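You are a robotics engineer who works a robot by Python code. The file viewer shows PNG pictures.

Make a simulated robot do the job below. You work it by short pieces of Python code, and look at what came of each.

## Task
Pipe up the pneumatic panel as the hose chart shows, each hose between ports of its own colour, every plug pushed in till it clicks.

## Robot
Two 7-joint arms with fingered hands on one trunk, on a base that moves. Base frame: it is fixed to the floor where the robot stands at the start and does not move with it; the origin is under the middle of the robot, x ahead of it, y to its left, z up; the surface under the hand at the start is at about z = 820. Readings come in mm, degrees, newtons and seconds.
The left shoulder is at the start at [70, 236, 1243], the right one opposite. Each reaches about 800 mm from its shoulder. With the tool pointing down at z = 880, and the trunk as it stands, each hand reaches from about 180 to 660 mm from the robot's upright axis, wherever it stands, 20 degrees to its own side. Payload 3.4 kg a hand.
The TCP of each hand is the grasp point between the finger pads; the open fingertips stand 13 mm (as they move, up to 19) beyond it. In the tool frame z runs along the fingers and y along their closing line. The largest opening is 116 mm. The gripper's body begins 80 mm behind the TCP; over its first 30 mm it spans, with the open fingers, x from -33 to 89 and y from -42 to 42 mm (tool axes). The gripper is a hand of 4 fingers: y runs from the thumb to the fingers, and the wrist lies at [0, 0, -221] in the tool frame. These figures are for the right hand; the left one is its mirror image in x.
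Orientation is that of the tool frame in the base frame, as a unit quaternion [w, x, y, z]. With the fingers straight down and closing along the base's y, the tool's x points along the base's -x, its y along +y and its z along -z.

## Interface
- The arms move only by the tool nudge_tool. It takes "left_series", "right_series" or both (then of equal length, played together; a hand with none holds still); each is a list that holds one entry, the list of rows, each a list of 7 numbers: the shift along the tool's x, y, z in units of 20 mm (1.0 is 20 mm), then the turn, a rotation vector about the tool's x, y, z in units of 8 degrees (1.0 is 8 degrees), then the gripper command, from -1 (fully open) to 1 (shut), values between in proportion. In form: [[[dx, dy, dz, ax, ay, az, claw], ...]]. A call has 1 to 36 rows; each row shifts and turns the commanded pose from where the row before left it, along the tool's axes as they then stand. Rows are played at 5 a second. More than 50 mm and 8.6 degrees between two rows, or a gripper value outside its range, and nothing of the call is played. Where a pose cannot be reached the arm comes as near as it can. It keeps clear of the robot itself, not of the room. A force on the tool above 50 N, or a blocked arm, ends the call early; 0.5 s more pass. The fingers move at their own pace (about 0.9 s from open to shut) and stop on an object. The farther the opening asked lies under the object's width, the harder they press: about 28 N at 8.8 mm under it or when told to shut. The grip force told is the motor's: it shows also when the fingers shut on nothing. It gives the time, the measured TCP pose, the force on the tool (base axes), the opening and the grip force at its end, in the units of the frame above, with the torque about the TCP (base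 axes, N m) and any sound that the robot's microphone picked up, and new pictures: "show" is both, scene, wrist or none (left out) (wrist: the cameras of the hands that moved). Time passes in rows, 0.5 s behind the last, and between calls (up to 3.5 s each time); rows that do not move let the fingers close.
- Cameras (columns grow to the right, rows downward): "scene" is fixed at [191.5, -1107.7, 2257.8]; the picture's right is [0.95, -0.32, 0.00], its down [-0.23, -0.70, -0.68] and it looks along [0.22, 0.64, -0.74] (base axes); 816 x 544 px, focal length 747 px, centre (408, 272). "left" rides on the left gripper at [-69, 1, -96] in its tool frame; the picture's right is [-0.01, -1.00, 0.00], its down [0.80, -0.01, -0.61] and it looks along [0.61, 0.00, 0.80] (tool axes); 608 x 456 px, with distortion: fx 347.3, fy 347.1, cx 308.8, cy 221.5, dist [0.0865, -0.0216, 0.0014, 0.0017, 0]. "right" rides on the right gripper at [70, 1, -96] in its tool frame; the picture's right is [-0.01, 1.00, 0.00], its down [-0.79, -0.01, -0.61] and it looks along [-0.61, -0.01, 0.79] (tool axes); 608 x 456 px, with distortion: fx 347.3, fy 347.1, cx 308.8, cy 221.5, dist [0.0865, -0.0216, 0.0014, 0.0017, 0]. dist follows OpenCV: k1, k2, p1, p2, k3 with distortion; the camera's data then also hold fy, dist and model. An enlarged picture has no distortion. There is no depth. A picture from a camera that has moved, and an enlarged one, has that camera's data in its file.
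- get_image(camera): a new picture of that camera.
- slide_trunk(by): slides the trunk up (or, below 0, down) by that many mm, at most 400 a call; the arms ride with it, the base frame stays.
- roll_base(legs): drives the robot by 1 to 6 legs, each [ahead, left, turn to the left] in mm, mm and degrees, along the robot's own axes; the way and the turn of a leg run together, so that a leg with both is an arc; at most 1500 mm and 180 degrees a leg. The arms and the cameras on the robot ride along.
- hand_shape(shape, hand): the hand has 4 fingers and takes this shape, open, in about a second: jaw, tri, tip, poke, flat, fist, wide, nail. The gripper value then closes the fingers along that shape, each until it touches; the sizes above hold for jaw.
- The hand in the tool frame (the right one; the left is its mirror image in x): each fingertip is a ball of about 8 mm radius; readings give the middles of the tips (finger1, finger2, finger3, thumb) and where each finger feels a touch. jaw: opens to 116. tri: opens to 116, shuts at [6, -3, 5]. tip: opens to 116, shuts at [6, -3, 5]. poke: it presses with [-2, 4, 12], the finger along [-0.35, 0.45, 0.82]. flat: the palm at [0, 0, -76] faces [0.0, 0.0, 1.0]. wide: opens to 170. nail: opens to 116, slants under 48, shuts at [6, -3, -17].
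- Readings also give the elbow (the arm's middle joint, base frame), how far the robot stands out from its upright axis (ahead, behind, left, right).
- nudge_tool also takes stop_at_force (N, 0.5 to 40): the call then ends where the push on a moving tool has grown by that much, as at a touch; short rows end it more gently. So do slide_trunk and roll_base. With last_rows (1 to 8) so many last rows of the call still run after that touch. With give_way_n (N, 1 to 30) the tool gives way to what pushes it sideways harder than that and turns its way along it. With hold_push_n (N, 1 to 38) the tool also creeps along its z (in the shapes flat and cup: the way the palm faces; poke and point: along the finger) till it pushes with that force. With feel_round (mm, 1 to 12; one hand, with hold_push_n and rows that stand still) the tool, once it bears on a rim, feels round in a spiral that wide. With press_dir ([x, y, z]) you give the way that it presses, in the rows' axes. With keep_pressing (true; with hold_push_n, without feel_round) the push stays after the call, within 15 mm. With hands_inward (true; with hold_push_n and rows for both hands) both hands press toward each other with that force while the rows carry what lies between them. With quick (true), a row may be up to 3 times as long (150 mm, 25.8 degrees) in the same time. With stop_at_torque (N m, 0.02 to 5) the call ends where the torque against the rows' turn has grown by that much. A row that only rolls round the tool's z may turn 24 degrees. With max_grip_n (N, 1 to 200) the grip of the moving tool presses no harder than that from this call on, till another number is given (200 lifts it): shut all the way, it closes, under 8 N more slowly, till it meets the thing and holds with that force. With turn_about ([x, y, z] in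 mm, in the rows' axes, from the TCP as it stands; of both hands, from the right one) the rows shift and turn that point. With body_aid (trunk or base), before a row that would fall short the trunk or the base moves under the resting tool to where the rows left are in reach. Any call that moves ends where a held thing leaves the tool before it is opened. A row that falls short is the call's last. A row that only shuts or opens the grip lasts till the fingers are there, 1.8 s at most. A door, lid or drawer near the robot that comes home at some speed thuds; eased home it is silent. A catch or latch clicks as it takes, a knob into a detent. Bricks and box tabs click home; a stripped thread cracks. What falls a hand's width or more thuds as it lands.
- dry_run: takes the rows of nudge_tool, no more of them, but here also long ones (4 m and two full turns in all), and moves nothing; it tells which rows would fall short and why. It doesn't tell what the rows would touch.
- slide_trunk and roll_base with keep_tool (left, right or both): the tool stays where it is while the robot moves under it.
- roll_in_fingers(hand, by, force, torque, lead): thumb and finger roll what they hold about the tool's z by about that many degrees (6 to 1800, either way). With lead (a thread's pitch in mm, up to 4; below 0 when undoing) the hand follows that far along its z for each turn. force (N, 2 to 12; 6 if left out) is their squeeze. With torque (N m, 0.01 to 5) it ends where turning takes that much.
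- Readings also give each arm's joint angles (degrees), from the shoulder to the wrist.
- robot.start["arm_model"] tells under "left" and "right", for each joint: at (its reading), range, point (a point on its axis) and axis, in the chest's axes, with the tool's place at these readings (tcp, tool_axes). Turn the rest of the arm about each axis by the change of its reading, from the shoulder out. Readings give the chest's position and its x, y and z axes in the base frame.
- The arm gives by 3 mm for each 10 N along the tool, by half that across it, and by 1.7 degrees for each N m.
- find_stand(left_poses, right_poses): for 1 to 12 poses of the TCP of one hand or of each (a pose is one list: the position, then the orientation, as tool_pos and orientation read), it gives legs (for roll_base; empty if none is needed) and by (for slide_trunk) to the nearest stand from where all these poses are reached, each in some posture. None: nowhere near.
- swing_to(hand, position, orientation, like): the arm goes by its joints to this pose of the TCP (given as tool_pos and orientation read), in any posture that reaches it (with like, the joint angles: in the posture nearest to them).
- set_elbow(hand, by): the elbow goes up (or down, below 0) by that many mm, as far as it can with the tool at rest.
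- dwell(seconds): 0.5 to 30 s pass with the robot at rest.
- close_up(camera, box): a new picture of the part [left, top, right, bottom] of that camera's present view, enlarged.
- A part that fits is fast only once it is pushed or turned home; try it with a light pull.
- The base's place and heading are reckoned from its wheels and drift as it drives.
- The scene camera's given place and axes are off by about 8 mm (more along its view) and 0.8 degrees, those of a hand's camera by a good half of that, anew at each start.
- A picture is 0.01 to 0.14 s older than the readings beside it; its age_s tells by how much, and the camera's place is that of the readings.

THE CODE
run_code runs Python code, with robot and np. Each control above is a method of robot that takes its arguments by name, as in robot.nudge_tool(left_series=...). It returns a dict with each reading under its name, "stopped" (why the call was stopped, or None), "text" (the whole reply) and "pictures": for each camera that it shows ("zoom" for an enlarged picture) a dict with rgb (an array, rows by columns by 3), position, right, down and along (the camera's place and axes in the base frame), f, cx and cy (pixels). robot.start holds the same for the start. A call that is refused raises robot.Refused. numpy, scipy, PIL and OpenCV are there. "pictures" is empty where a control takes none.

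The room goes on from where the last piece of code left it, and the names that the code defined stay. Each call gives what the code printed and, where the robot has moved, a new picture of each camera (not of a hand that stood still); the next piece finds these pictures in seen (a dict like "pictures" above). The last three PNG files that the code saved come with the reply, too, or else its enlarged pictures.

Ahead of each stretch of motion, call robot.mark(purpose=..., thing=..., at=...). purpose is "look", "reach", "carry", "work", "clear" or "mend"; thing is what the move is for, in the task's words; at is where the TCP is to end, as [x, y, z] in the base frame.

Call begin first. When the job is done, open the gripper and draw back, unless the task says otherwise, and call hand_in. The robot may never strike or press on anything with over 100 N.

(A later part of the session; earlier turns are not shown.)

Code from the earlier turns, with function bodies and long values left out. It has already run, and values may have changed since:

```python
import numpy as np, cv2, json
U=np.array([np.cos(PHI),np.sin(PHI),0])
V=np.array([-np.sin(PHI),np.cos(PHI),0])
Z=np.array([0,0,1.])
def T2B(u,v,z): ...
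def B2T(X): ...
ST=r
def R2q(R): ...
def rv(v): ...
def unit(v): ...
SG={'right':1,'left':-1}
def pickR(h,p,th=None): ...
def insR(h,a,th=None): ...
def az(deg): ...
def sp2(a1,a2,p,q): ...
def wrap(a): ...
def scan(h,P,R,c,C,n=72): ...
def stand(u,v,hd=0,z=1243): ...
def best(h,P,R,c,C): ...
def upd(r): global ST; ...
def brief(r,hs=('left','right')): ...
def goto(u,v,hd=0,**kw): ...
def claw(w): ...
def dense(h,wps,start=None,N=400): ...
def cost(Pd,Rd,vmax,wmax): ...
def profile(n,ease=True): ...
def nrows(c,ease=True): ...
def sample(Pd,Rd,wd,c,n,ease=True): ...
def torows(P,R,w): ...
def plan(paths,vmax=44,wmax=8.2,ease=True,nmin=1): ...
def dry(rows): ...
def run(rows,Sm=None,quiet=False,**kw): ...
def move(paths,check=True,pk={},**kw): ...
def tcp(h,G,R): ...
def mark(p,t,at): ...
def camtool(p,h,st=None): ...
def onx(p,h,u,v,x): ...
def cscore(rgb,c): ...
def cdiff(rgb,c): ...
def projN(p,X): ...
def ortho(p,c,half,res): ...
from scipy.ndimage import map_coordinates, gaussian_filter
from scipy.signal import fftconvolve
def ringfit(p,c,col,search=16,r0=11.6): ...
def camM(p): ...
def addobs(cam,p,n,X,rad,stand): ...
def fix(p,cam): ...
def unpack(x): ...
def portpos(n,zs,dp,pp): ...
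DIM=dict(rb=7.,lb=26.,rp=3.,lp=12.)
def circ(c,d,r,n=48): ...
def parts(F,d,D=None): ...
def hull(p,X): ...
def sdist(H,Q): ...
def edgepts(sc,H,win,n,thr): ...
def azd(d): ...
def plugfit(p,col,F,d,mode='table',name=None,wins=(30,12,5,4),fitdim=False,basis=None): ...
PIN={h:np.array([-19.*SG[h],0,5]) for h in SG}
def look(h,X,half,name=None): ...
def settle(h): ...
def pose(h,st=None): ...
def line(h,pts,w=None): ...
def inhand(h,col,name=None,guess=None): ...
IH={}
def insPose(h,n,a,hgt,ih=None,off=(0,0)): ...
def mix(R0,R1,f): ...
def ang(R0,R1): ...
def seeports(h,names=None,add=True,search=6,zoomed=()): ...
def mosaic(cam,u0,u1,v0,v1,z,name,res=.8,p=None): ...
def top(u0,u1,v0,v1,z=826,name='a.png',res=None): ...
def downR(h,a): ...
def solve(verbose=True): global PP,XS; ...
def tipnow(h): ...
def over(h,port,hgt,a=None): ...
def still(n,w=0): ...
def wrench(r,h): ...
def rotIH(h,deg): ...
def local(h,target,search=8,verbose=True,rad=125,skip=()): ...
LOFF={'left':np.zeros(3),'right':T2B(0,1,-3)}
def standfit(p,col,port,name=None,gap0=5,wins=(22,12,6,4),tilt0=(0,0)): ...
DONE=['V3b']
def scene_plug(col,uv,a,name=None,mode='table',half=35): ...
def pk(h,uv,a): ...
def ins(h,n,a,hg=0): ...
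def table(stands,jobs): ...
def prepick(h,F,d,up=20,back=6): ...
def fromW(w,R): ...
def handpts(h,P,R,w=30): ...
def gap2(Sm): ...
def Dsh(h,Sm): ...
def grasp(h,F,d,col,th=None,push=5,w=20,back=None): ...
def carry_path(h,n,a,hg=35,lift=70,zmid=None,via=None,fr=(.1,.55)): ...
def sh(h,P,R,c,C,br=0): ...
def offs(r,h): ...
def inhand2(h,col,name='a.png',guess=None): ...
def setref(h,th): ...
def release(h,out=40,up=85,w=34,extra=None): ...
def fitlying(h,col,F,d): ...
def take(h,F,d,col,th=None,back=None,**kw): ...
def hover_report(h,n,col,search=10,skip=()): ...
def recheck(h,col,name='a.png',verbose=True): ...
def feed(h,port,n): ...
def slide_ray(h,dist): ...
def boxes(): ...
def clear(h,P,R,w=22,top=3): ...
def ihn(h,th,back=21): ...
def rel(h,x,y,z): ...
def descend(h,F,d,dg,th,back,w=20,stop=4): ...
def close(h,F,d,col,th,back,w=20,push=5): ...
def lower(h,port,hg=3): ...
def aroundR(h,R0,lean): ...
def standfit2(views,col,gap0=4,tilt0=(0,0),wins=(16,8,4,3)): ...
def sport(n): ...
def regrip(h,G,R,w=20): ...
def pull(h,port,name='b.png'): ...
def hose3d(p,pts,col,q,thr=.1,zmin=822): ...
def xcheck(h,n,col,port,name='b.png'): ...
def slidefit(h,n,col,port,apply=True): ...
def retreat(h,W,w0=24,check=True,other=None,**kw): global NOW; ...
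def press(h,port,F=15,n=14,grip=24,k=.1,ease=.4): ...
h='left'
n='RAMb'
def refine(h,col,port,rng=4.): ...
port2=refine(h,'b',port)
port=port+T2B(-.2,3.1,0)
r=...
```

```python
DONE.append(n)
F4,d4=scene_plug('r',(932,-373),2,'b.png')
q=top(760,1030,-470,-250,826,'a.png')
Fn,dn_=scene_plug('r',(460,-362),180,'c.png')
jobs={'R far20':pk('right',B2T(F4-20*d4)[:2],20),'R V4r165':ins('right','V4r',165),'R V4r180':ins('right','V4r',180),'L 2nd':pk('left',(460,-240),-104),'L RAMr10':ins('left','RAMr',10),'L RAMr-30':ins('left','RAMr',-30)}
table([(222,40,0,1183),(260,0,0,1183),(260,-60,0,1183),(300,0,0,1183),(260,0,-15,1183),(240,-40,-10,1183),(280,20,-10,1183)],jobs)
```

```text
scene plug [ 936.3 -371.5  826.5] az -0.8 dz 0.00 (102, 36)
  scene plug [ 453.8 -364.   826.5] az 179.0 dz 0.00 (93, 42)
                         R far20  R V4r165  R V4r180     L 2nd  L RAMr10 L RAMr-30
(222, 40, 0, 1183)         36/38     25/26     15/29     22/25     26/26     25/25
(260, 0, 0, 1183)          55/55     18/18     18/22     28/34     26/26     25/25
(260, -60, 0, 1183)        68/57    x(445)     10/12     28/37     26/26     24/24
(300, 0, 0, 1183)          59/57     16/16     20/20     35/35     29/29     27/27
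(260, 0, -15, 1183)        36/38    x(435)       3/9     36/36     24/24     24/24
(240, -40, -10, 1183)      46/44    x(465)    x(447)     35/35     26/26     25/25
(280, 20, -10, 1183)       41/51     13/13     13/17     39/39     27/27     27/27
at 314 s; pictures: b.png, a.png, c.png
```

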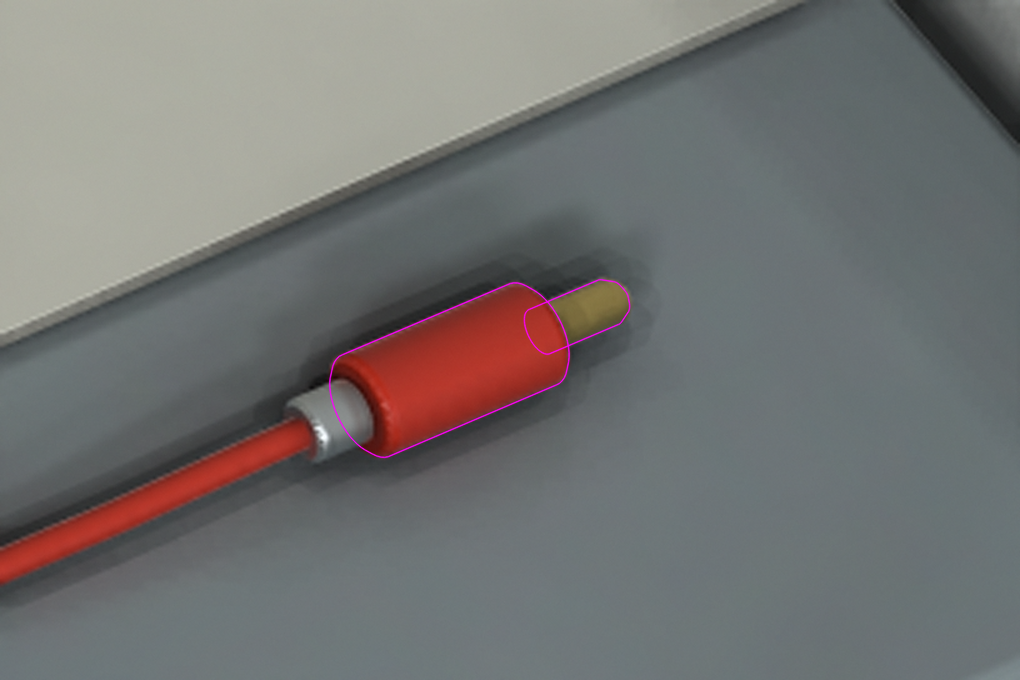

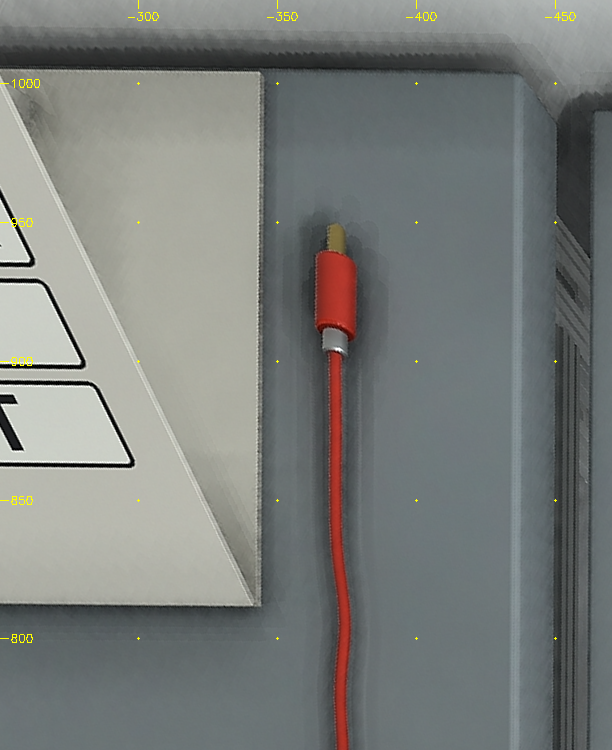

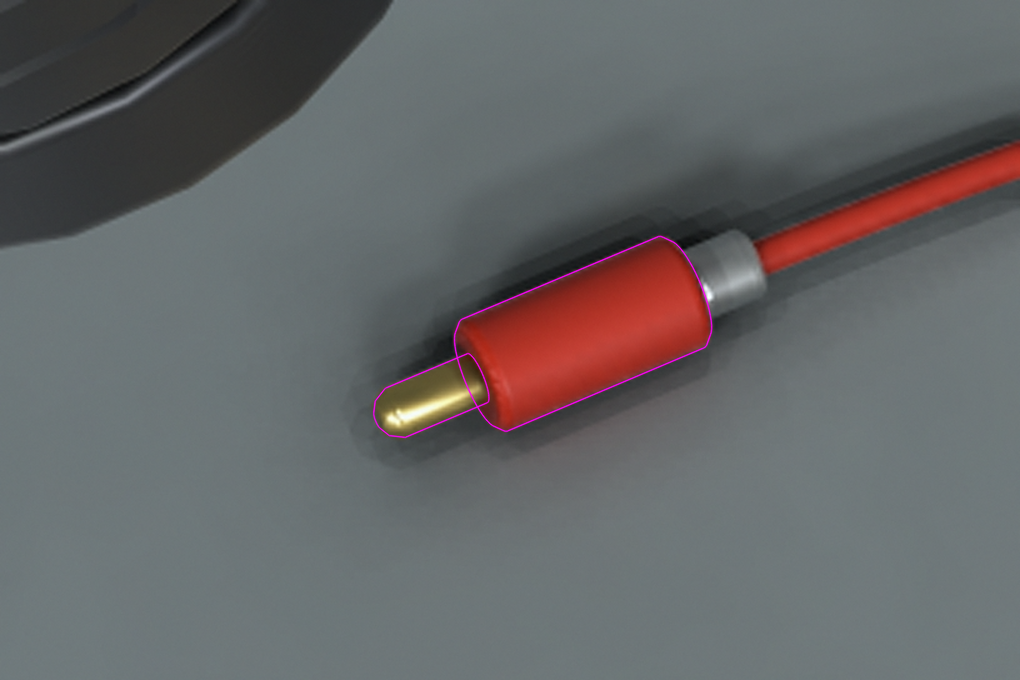

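```python
def chartgap(h,P,R,w):
    X,rad=handpts(h,P,R,w);X=np.array([B2T(x) for x in X])
    base=np.linalg.norm(X-np.clip(X,[812,-341,0],[1004,82,823.5]),axis=1)-rad
    e=unit([.36,0,1.]);o=np.array([813,0,823.]);t=np.clip((X-o)@e,0,330);Y=o+t[:,None]*e;Y[:,1]=np.clip(X[:,1],-341,82)
    pan=np.linalg.norm(X-Y,axis=1)-rad-2
    return round(base.min(),1),int(base.argmin()),round(pan.min(),1),int(pan.argmin())
F,d=F4,d4
for a_,t_,w_ in((15,74,20),(20,74,20),(25,74,20),(20,72,18),(25,72,18)):
    R=pickR('right',az(a_),np.radians(t_));G=F-20*d;G[2]=827.5;print(a_,t_,w_,chartgap('right',tcp('right',G,R),R,w_),chartgap('right',tcp('right',G,R),R,13))
dg=az(22);th=np.radians(74);Rp=pickR('right',dg,th);Pp=tcp('right',F-20*d-6*dg+23*Z-4*V,Rp)
R1=pickR('right',az(45),np.radians(40));R2=pickR('right',az(25),np.radians(66))
Wr=[(T2B(740,-430,985),R1,26),(T2B(860,-412,900),R2,25),(Pp,Rp,24)]
h='left';P,R=pose(h);Re=insR(h,az(-25),np.radians(80));Pe=T2B(720,400,1070)
rows,Sm=retreat(h,[(T2B(800,260,1025),mix(R,Re,.2),32),(Pe,Re,30)],other={'right':Wr})
print([chartgap('right',p_,r_,w_)[2] for p_,r_,w_ in zip(*Sm['right'])]);ok=dry(rows)
```

```text
15 74 20 (np.float64(0.0), 31, np.float64(6.7), 17) (np.float64(1.0), 32, np.float64(7.5), 17)
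20 74 20 (np.float64(1.0), 32, np.float64(8.9), 17) (np.float64(2.1), 32, np.float64(10.0), 17)
25 74 20 (np.float64(2.2), 32, np.float64(12.5), 17) (np.float64(3.6), 33, np.float64(13.6), 17)
20 72 18 (np.float64(2.1), 31, np.float64(9.6), 17) (np.float64(2.9), 32, np.float64(10.3), 17)
25 72 18 (np.float64(3.5), 32, np.float64(12.8), 17) (np.float64(4.7), 32, np.float64(13.6), 17)
left D 486 574 clear [(42, 'plugRAMb'), (64, 'plugRAMb')]
right D 363 552 clear [(-1, 'chart'), (96, 'wall')]
gap 477
[np.float64(227.1), np.float64(220.5), np.float64(209.0), np.float64(197.8), np.float64(183.3), np.float64(165.2), np.float64(147.0), np.float64(128.9), np.float64(110.1), np.float64(82.2), np.float64(56.3), np.float64(38.3), np.float64(15.4), np.float64(3.7), np.float64(5.6)]
15 rows; every row is in reach
at 314 s; pictures: scene
```

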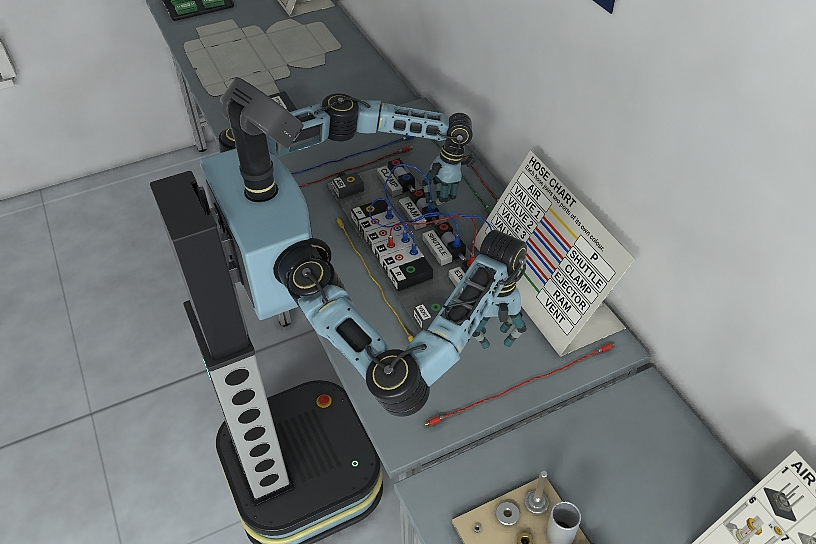

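```python
dg=az(25);Rp=pickR('right',dg,th);Pp=tcp('right',F-20*d-4*dg+21*Z-11*V,Rp);R2=pickR('right',az(27),np.radians(68))
Wr=[(T2B(745,-440,985),R1,26),(T2B(868,-420,892),R2,25),(Pp,Rp,24)]
rows,Sm=retreat(h,[(T2B(800,260,1025),mix(R,Re,.2),32),(Pe,Re,30)],other={'right':Wr})
print([float(chartgap('right',p_,r_,w_)[2]) for p_,r_,w_ in zip(*Sm['right'])][-5:])
if dry(rows):
    mark('reach','red hose plug (right of the chart)',Pp);r=run(rows,Sm);h='right'
    print(B2T(np.array(ST['right_elbow'])))
    q=look(h,F-13*d,34,'a.png');qs=look('scene',F-40*d,90,'b.png');q3=look('scene',T2B(690,140,930),170,'c.png')
```

```text
left D 486 573 clear [(47, 'plugRAMb'), (70, 'plugRAMb')]
right D 363 566 clear [(83, 'wall'), (94, 'wall')]
gap 477
[68.3, 49.7, 28.4, 12.1, 13.3]
14 rows; every row is in reach
t 318.6 stopped: None
  left T [ 719.8  398.6 1072.2] F [0.1, -0.4, 0.0] M [0.0, 0.0, 0.02] w 31.3 g 0.1 q [109.4, 53.9, -98.8, 79.0, -80.5, 108.6, -90.6]
  right T [ 914.3 -385.9  866.1] F [0.1, 0.0, -0.5] M [0.01, -0.03, 0.02] w 24.5 g 0.0 q [45.3, 44.6, -48.8, 35.1, 156.1, -39.4, -13.3]
  * left joints allow a turn about the tool's z of : [80.0, -260.0]
  * right joints allow a turn about the tool's z of : [180.0, -160.0]
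  err left [-1.8  0.9  1.1] 0.4
  err right [ 2.  -1.7  0. ] 0.5
[ 455.2 -372.8 1052.3]
at 319 s; pictures: scene, right, left, a.png, b.png, c.png
```

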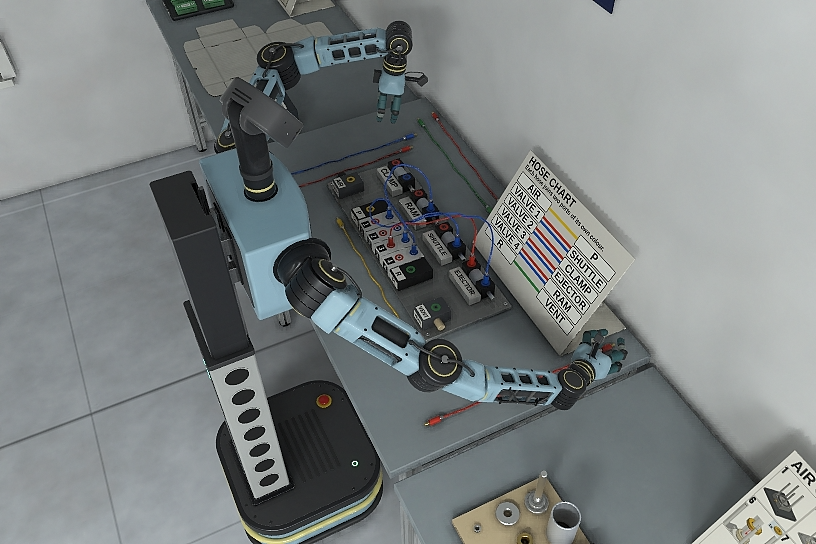

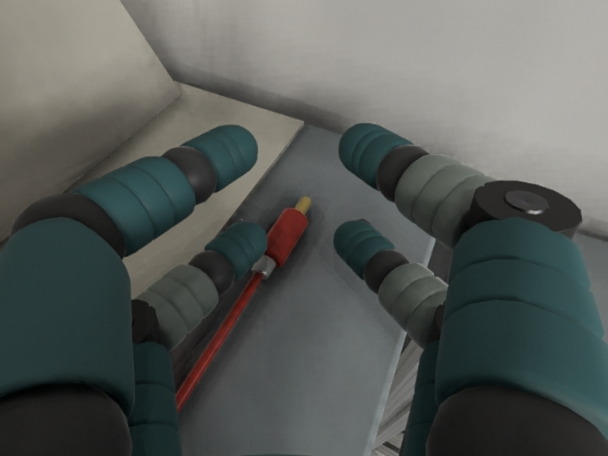

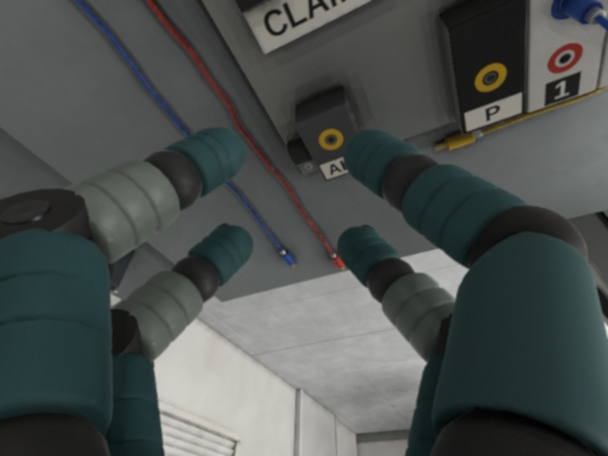

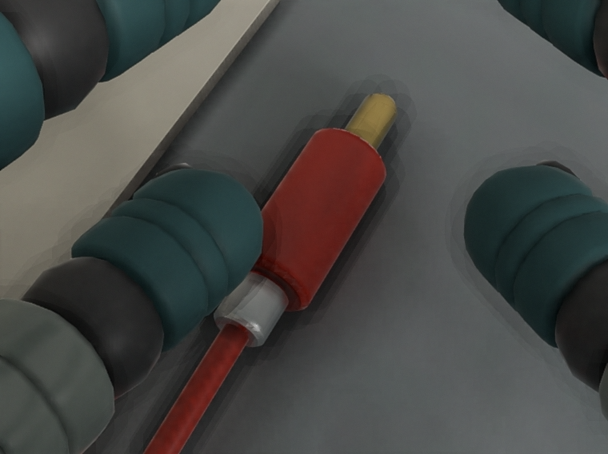

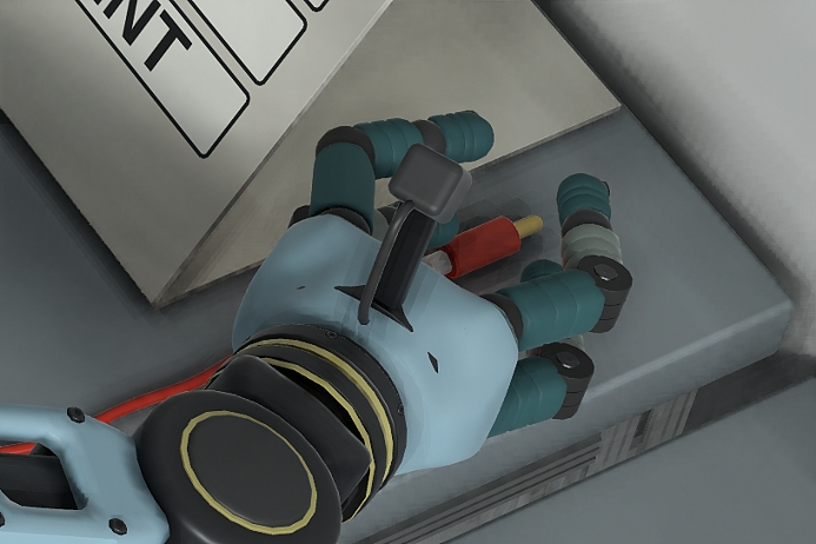

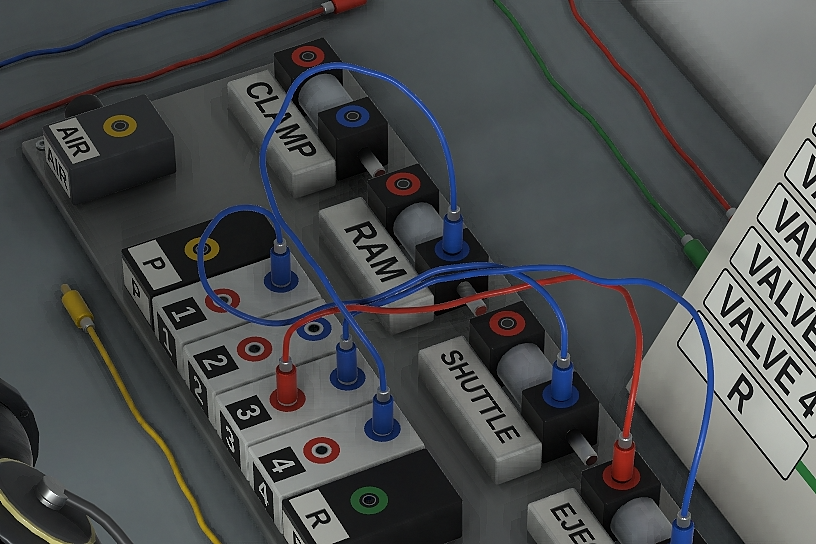

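```python
F,d=fitlying(h,'r',F,d);F[2]=826.5
Fo=F-1.5*V
r=descend(h,Fo,d,dg,th,20,w=19,stop=3)
q=look(h,F-13*d,30,'a.png');F2,d2,n_=plugfit(q,'r',F,d,'free',None,wins=(15,8,4));print('moved',B2T(F2-F),azd(d2));qs=look('scene',F-40*d,70,'b.png')
```

```text
table [ 939.1 -371.2  826.5] -1.1 (83, 31)
  free5 [ 938.1 -371.8  828. ] -1.8 pitch 1.5 (85, 35)
  free  [ 937.9 -371.8  828.2] -1.3 (84, 34)
  pinch err [-0.5  1.4 -0.5] [0.1, 0.9, -0.3] [-0.03, 0.02, -0.02] None None
moved [0.8 2.1 0.3] -1.4854829727485177
at 320 s; pictures: scene, right, a.png, b.png
```

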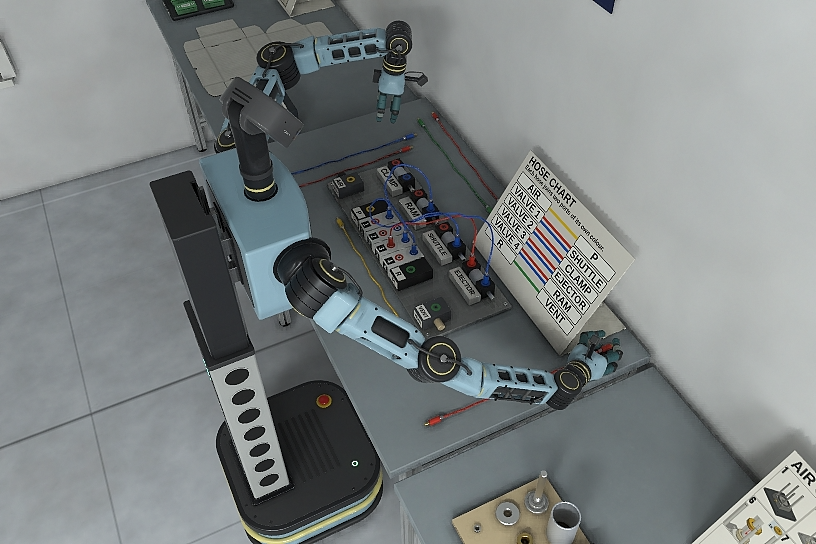

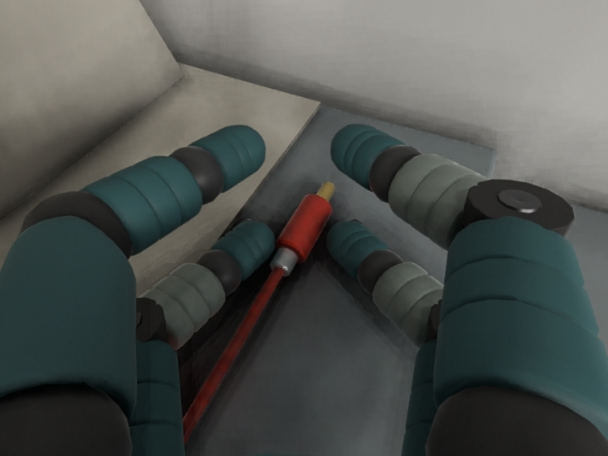

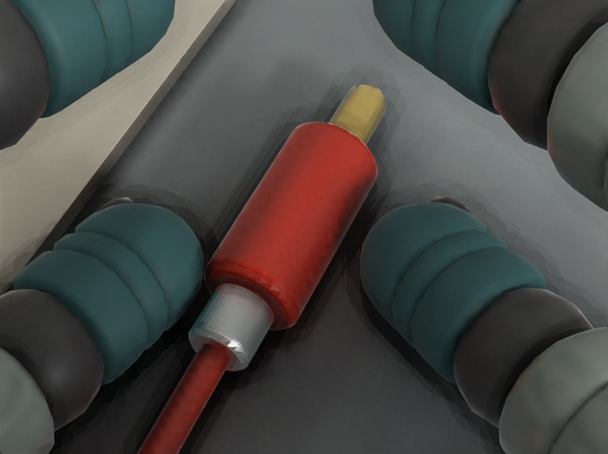

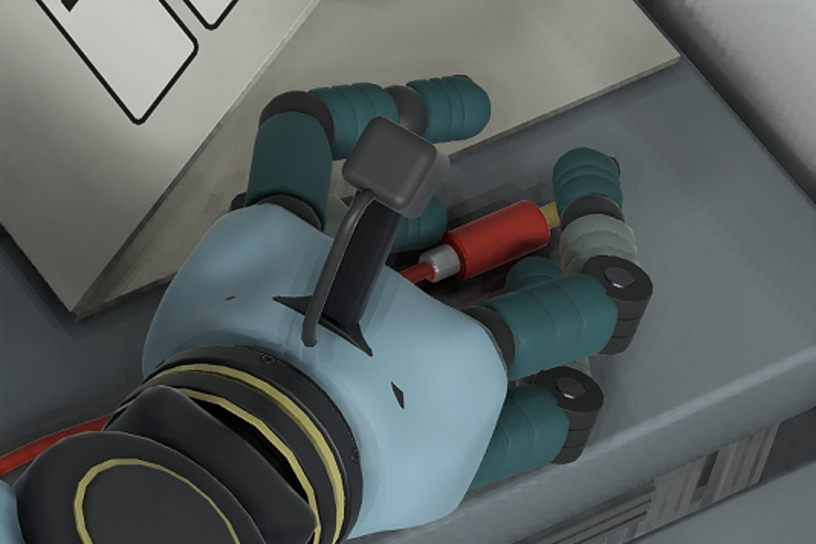

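```python
P,R=pose(h);G=F2-17*d2;G[2]=828.;T0=tcp(h,G,R)
rows,Sm=line(h,[(T0,R,17),(T0,R,0),(T0,R,0),(T0,R,0)]);r=run(rows,max_grip_n=8,quiet=True);offs(r,h)
q=look(h,F2-13*d2,30,'a.png');print(r[h+'_ft_force'],r[h+'_fingertips'])
```

```text
touch offset 0.2 -> axis offset 0.5 (toward camera +), z 3.5, sep 12.3
[-0.4, -1.3, 0.6] [[18.9, 5.3, 1.6], [-18.2, 12.5, 2.5], [-19.3, -12.2, 2.8], [18.0, -9.7, 2.4]]
at 326 s; pictures: scene, right, a.png
```

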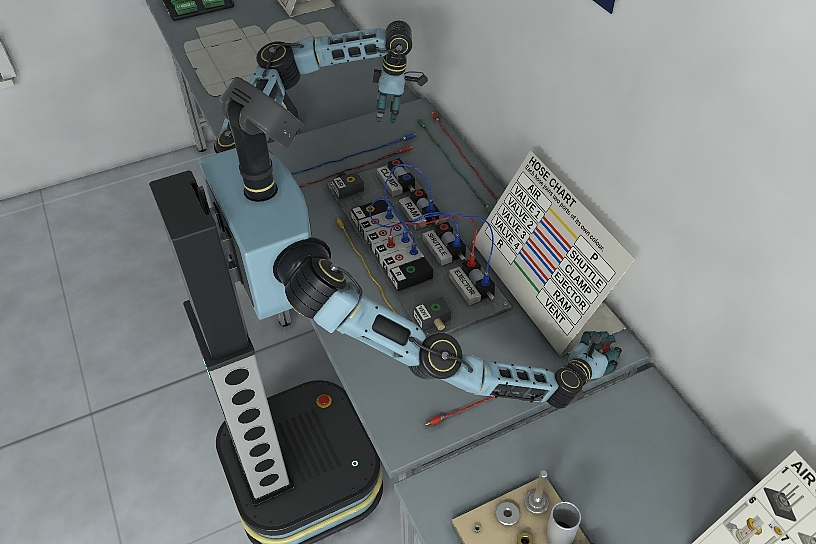

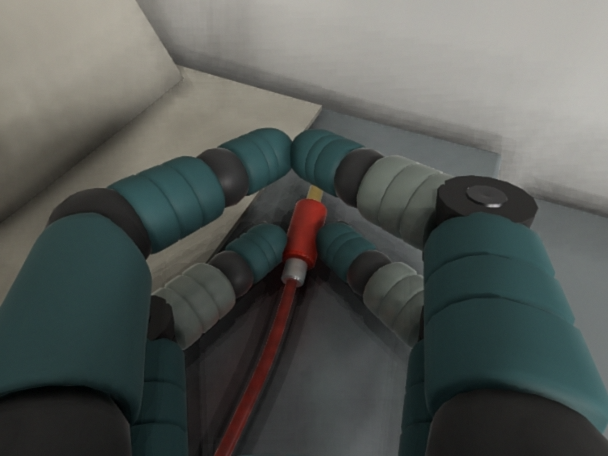

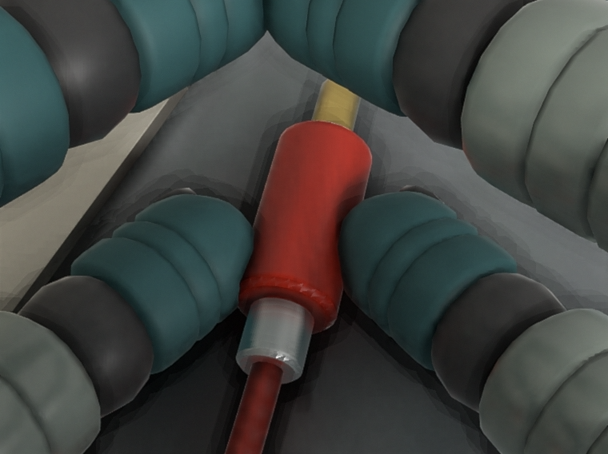

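```python
P,R=pose(h);G=P+R@PIN[h];th=np.radians(76);R1=pickR(h,az(14),th);G1=G+T2B(0,-22,0);G1[2]=828.8
print(chartgap(h,tcp(h,G1,R1),R1,20))
rows,Sm=line(h,[(tcp(h,G+T2B(0,-9,1),R),R,0),(tcp(h,G+T2B(0,-18,1),mix(R,R1,.5)),mix(R,R1,.5),0),(tcp(h,G1,R1),R1,0),(tcp(h,G1,R1),R1,19),(tcp(h,G1,R1),R1,19)]);r=run(rows,quiet=True)
P,R=pose(h);d=az(10);F=P+R@PIN[h]+17*d;F[2]=826.5
F,d=fitlying(h,'r',F,d)
```

```text
(np.float64(8.0), 33, np.float64(23.2), 17)
  table [ 941.5 -392.4  826.5] 0.7 (92, 29)
  free5 [ 942.3 -392.2  825.7] 0.4 pitch 2.0 (93, 31)
  free  [ 942.3 -392.2  825.6] 0.8 (94, 29)
at 330 s; pictures: scene, right, a.png
```

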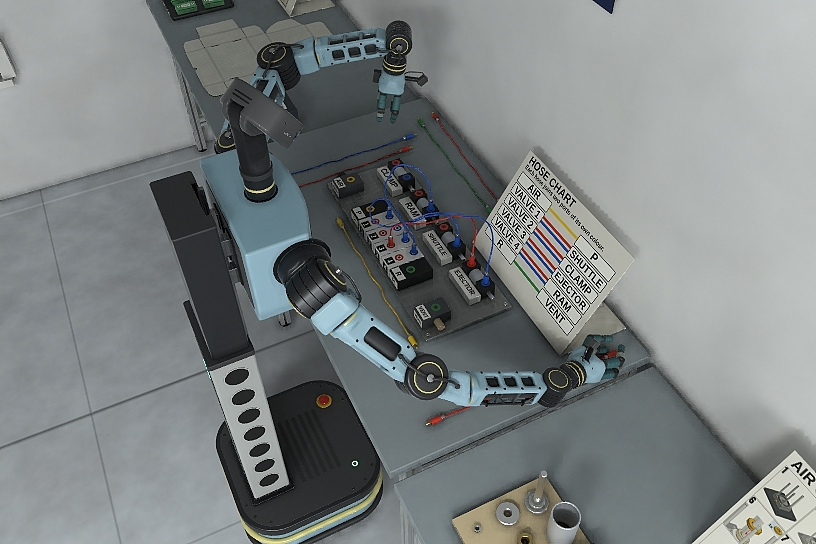

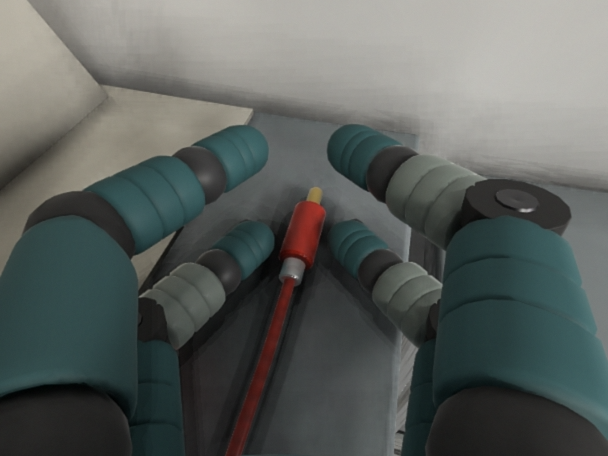

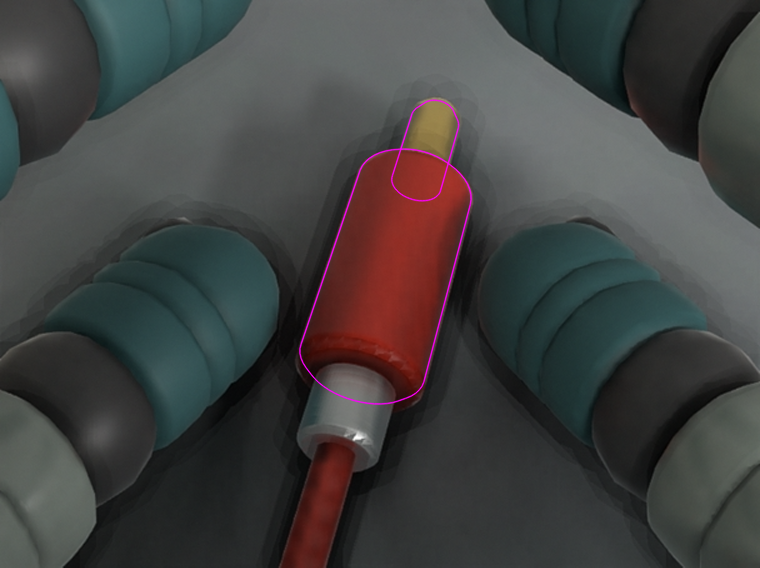

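```python
G=F-21*d;G[2]=828.5
for a_ in(4,7,10):
    R=pickR(h,az(a_),th);print(a_,chartgap(h,tcp(h,G,R),R,19))
R=pickR(h,az(7),th);P0,R0=pose(h);T0=tcp(h,G,R)
rows,Sm=line(h,[((P0+T0)/2,mix(R0,R,.5),19),(T0,R,19)]);r=run(rows,quiet=True,stop_at_force=4);print(r['stopped'],r[h+'_ft_force'])
r=close(h,F,d,'r',th,21,w=19)
```

```text
4 (np.float64(4.2), 33, np.float64(14.0), 42)
7 (np.float64(5.4), 33, np.float64(18.7), 42)
10 (np.float64(6.9), 33, np.float64(21.3), 17)
None [-0.1, -0.9, 0.4]
t 333.3 stopped: None
  right T [ 918.7 -392.9  846.2] F [0.3, 0.8, 4.1] M [0.03, -0.05, -0.02] w 0.8 g 11.8 q [28.2, 38.7, -23.5, 51.3, 139.4, -15.3, -7.4]
  * left_mean force : [-0.06, 0.07, 0.05]
  * right_mean force : [0.04, 0.29, 4.4]
  * right_touch : [None, [-18.2, 8.4, 6.2], [-20.3, -6.5, 4.7], None]
  * right joints allow a turn about the tool's z of : [190.0, -180.0]
  touch offset -0.2 -> axis offset -0.7 (toward camera +), z 5.5, sep 11.7
  pinch [ 922.3 -392.5  826.8] behind by lying fit 19.7, above axis 0.9 [[18.7, 6.8, 3.5], [-18.1, 12.3, 4.3], [-19.2, -11.0, 4.8], [18.1, -4.5, 2.7]]
in hand F [-13.9   1.4  22.1] theta 75.3 yaw 3.0 pinch behind 17.9 off-axis [-0.6 -0.4  0.2] (66, 29)
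  ref [-14.5   1.4  22.9] theta 75.7 offset -0.1 behind 18.5
at 333 s; pictures: scene, right, a.png
```

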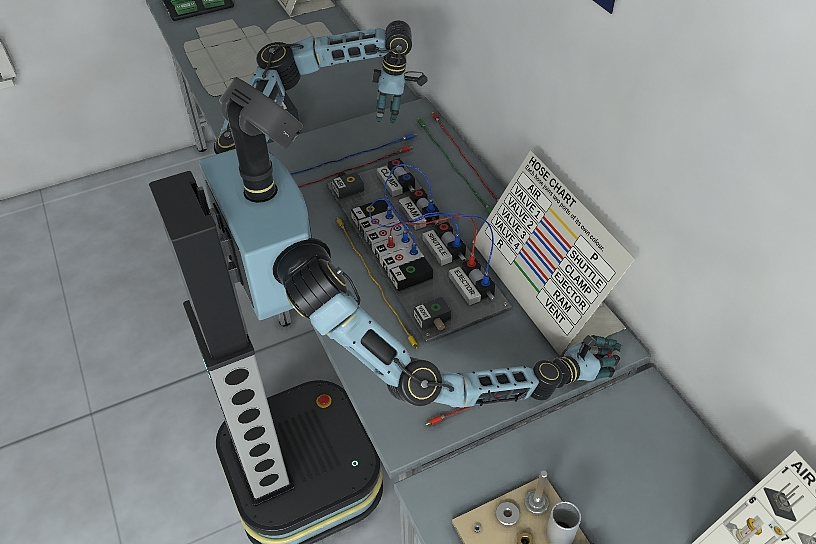

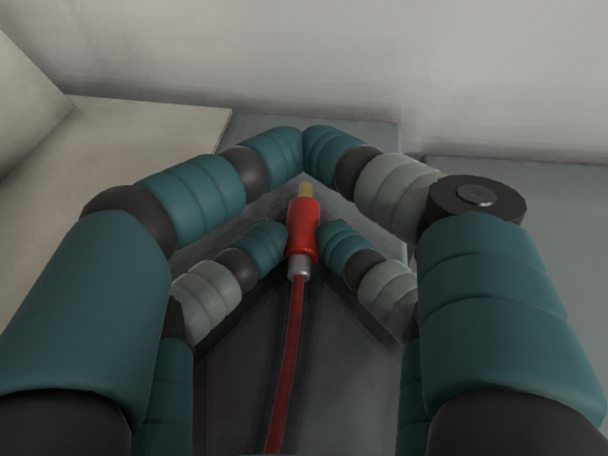

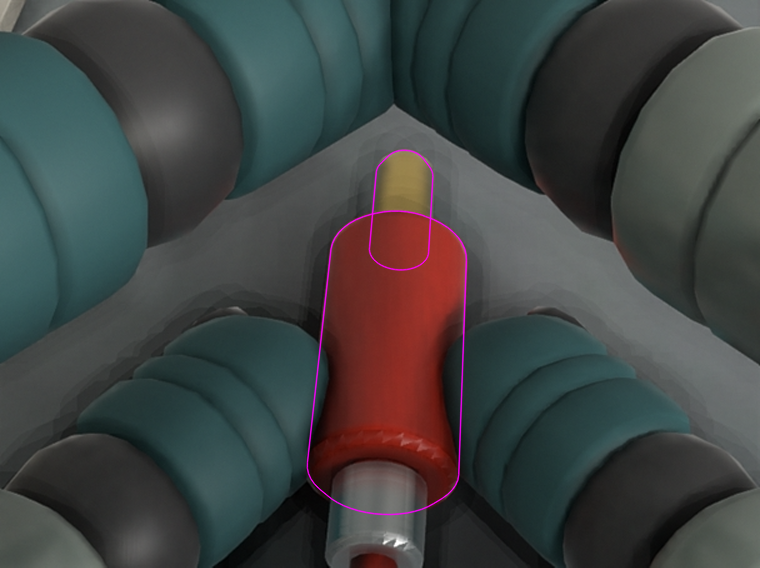

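```python
n='V4r';LOFF[h]=T2B(2,0,-1)
P0,R0=pose(h);Pi,Ri=insPose(h,n,173,38);Pi=Pi+LOFF[h]
def PK(a_,t_,hh=None): return pickR(hh or h,az(a_),np.radians(t_))
W=[(T2B(897,-415,895),PK(12,73)),(T2B(770,-370,980),PK(35,60)),(T2B(590,-90,985),PK(88,52)),(T2B(425,135,935),PK(113,50)),(T2B(495,108,955),PK(150,18)),(Pi,Ri)]
rows,Sm=plan({h:W},vmax=42,wmax=7.8);NOW={k:pose(k) for k in SG}
print(Dsh(h,Sm),[clear(h,p_,r_,14,1)[0][:2] for p_,r_ in zip(*Sm[h][:2])],min(gap2(Sm)));print([B2T(p_).round(0).tolist() for p_ in Sm[h][0][::2]]);print([float(chartgap(h,p_,r_,14)[2]) for p_,r_ in zip(*Sm[h][:2])][:8])
ok=dry(rows)
```

```text
[550, 542, 523, 499, 475, 452, 434, 418, 399, 380, 361, 344, 328, 314, 302, 283, 268, 257, 253, 255, 266, 286, 298, 311, 327, 344, 360, 375, 378, 380, 382, 382, 382, 381] [(81, 'wall'), (88, 'wall'), (107, 'wall'), (134, 'wall'), (165, 'wall'), (198, 'wall'), (129, 'chart'), (117, 'chart'), (140, 'chart'), (156, 'chart'), (131, 'silencer'), (109, 'VENT'), (94, 'VENT'), (90, 'VENT'), (90, 'VENT'), (91, 'VENT'), (87, 'valves'), (79, 'valves'), (82, 'valves'), (86, 'valves'), (90, 'valves'), (95, 'valves'), (95, 'valves'), (96, 'valves'), (93, 'plugV3r'), (87, 'plugV3r'), (82, 'plugV3r'), (75, 'plugV3r'), (67, 'plugV3r'), (55, 'plugV3r'), (44, 'plugV3r'), (36, 'plugV3r'), (34, 'plugV3r'), (33, 'plugV3r')] 243
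[[922.0, -393.0, 846.0], [894.0, -415.0, 899.0], [832.0, -399.0, 953.0], [764.0, -366.0, 980.0], [709.0, -305.0, 983.0], [668.0, -232.0, 984.0], [630.0, -157.0, 985.0], [587.0, -85.0, 985.0], [538.0, -17.0, 976.0], [489.0, 49.0, 961.0], [440.0, 115.0, 942.0], [429.0, 133.0, 937.0], [450.0, 125.0, 945.0], [480.0, 113.0, 953.0], [508.0, 104.0, 954.0], [541.0, 94.0, 949.0], [573.0, 86.0, 939.0]]
[19.0, 25.5, 24.0, 30.9, 37.6, 60.8, 80.6, 103.7]
33 rows; every row is in reach
at 333 s; pictures: scene
```

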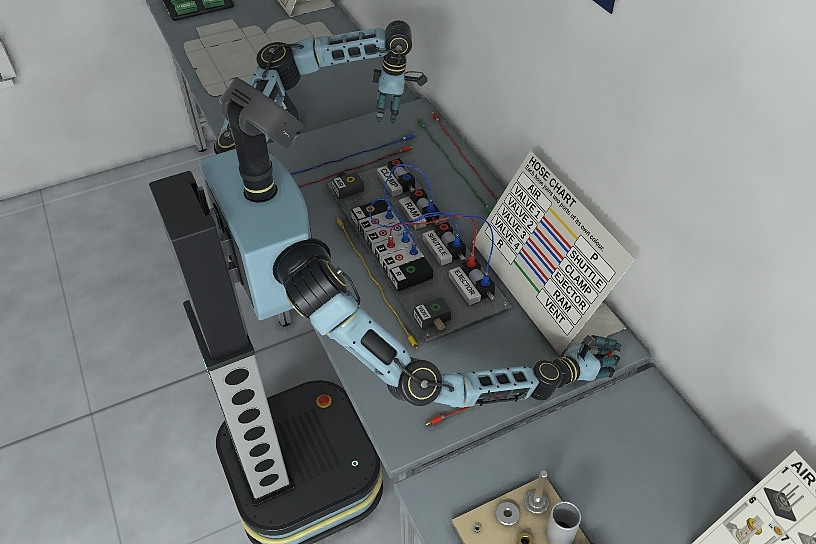

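```python
mark('carry','red hose plug to VALVE 4',Pi);r=run(rows,Sm);offs(r,h)
port=hover_report(h,n,'r');top(330,800,-430,200,826,'b.png')
```

```text
t 341.1 stopped: None
  right T [580.4  84.3 934.9] F [0.4, 0.5, 0.3] M [0.01, 0.02, 0.02] w 0.9 g 12.1 q [83.9, 7.1, -90.6, 110.1, 71.7, -98.8, 19.6]
  * right_touch : [None, [-19.6, 7.4, 4.9], [-19.6, -5.7, 4.6], None]
  * right joints allow a turn about the tool's z of : [160.0, -190.0]
  err right [-0.3 -0.7 -0.6] 0.7
  touch offset -0.6 -> axis offset -1.4 (toward camera +), z 4.8, sep 11.7
  recheck: pitch -5.7 lateral -0.0 yaw -0.9 axial 0.4 65 32
  local shift [-1.4  0.8 -0.6] rot [-0.  -0.   0.1] [('V2r', 72, 0.0, 11.42), ('V4r', 32, 0.1, 11.36)]
  port - tip [  0.4   1.7 -36.6] dir [-11.   -0.6 -99.4]
at 341 s; pictures: scene, right, a.png, b.png
```

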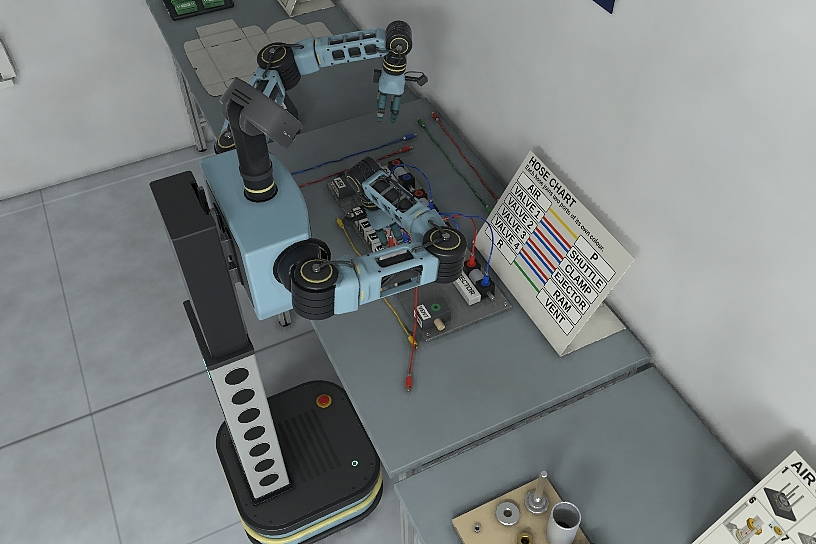

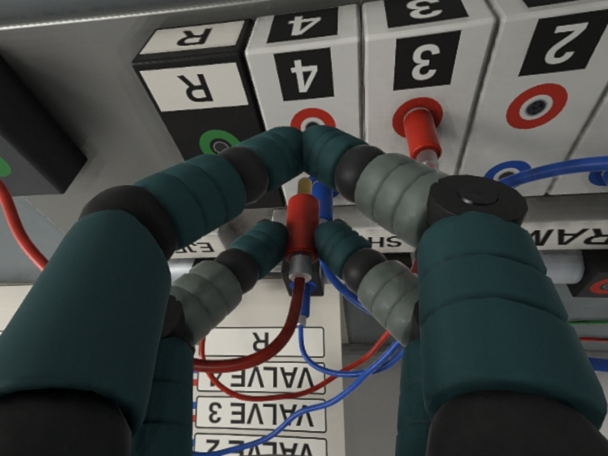

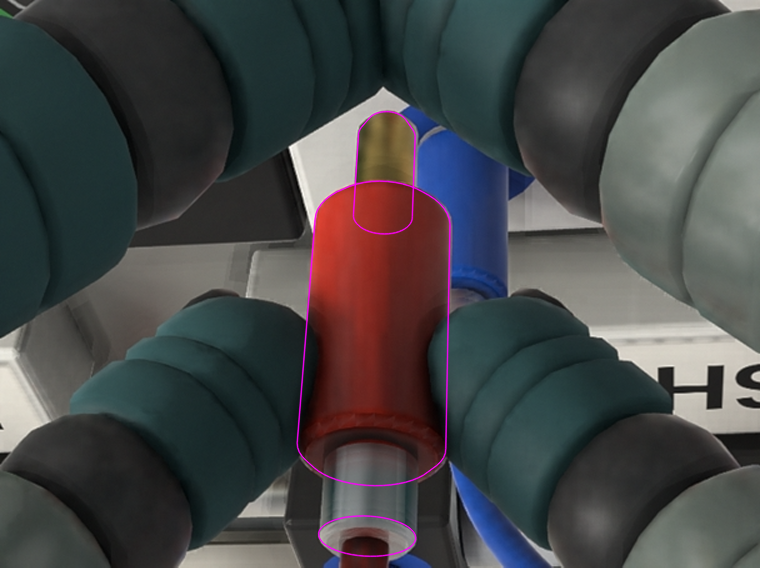

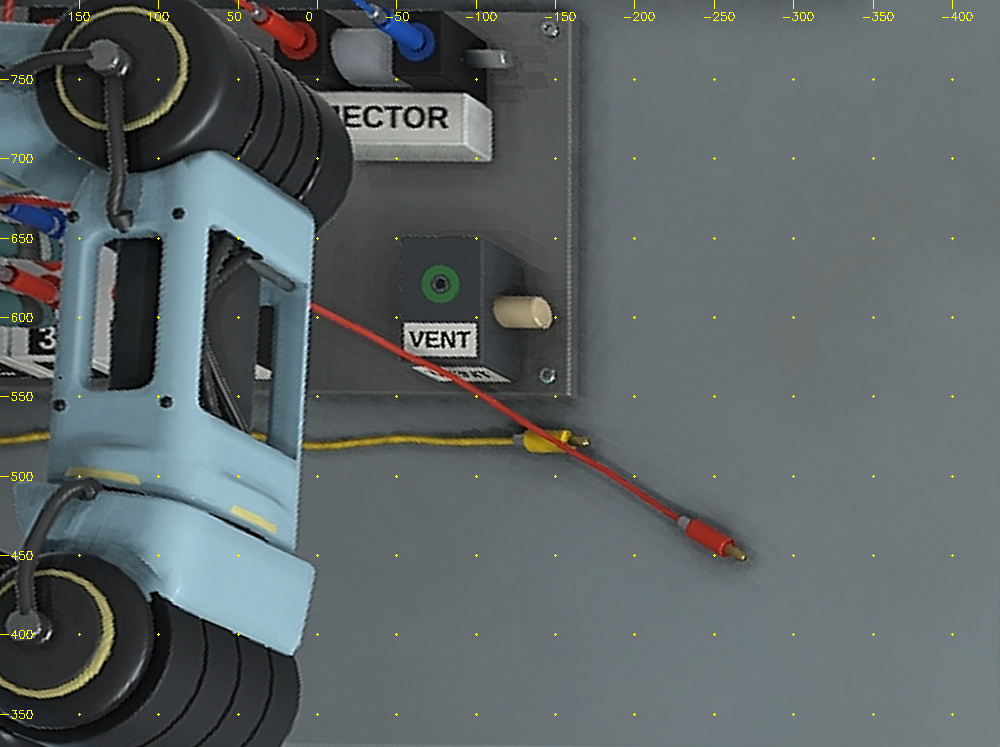

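```python
slide_ray(h,-1.5)
def over(h,port,hgt,a=None):
    """pose with the pin's tip hgt over port; the plug upright but for TILT[h] degrees that reduce the hand's lean"""
    P,R=pose(h);Ft,dt=IH[h];d=R@dt;a_=unit(R[:,0]*SG[h]*[1,1,0]);tg=unit(-Z+np.tan(np.radians(TILT[h]))*a_)
    ax=np.cross(d,tg);R=rv(ax/np.linalg.norm(ax)*np.arcsin(np.linalg.norm(ax)))@R
    return port+hgt*Z-R@(Ft+DIM['lp']*dt),R
TILT={'left':0.,'right':4.}
r=lower(h,port,5);offs(r,h);print('lean',np.degrees(np.arccos(-pose(h)[1][2,2])))
recheck(h,'r','c.png');slide_ray(h,-1.5)
port2=refine(h,'r',port);xcheck(h,n,'r',port2);print(B2T(port2-tipnow(h)[0]))
```

```text
err right [-0.8 -1.3  1.6] 0.2
  port - tip [ 0.9  1.2 -6.5] [-0.5, 0.4, 0.0]
  touch offset 0.2 -> axis offset 0.6 (toward camera +), z 4.8, sep 11.7
lean 16.027293600343597
  recheck: pitch -5.4 lateral -0.1 yaw -0.8 axial 0.5 64 33
  ring shift u 0.3 v 0.4, area 25 mm2, spread u 0.4 v 0.7
[ 1.   1.7 -6.4]
at 342 s; pictures: scene, right, c.png, b.png, a.png
```

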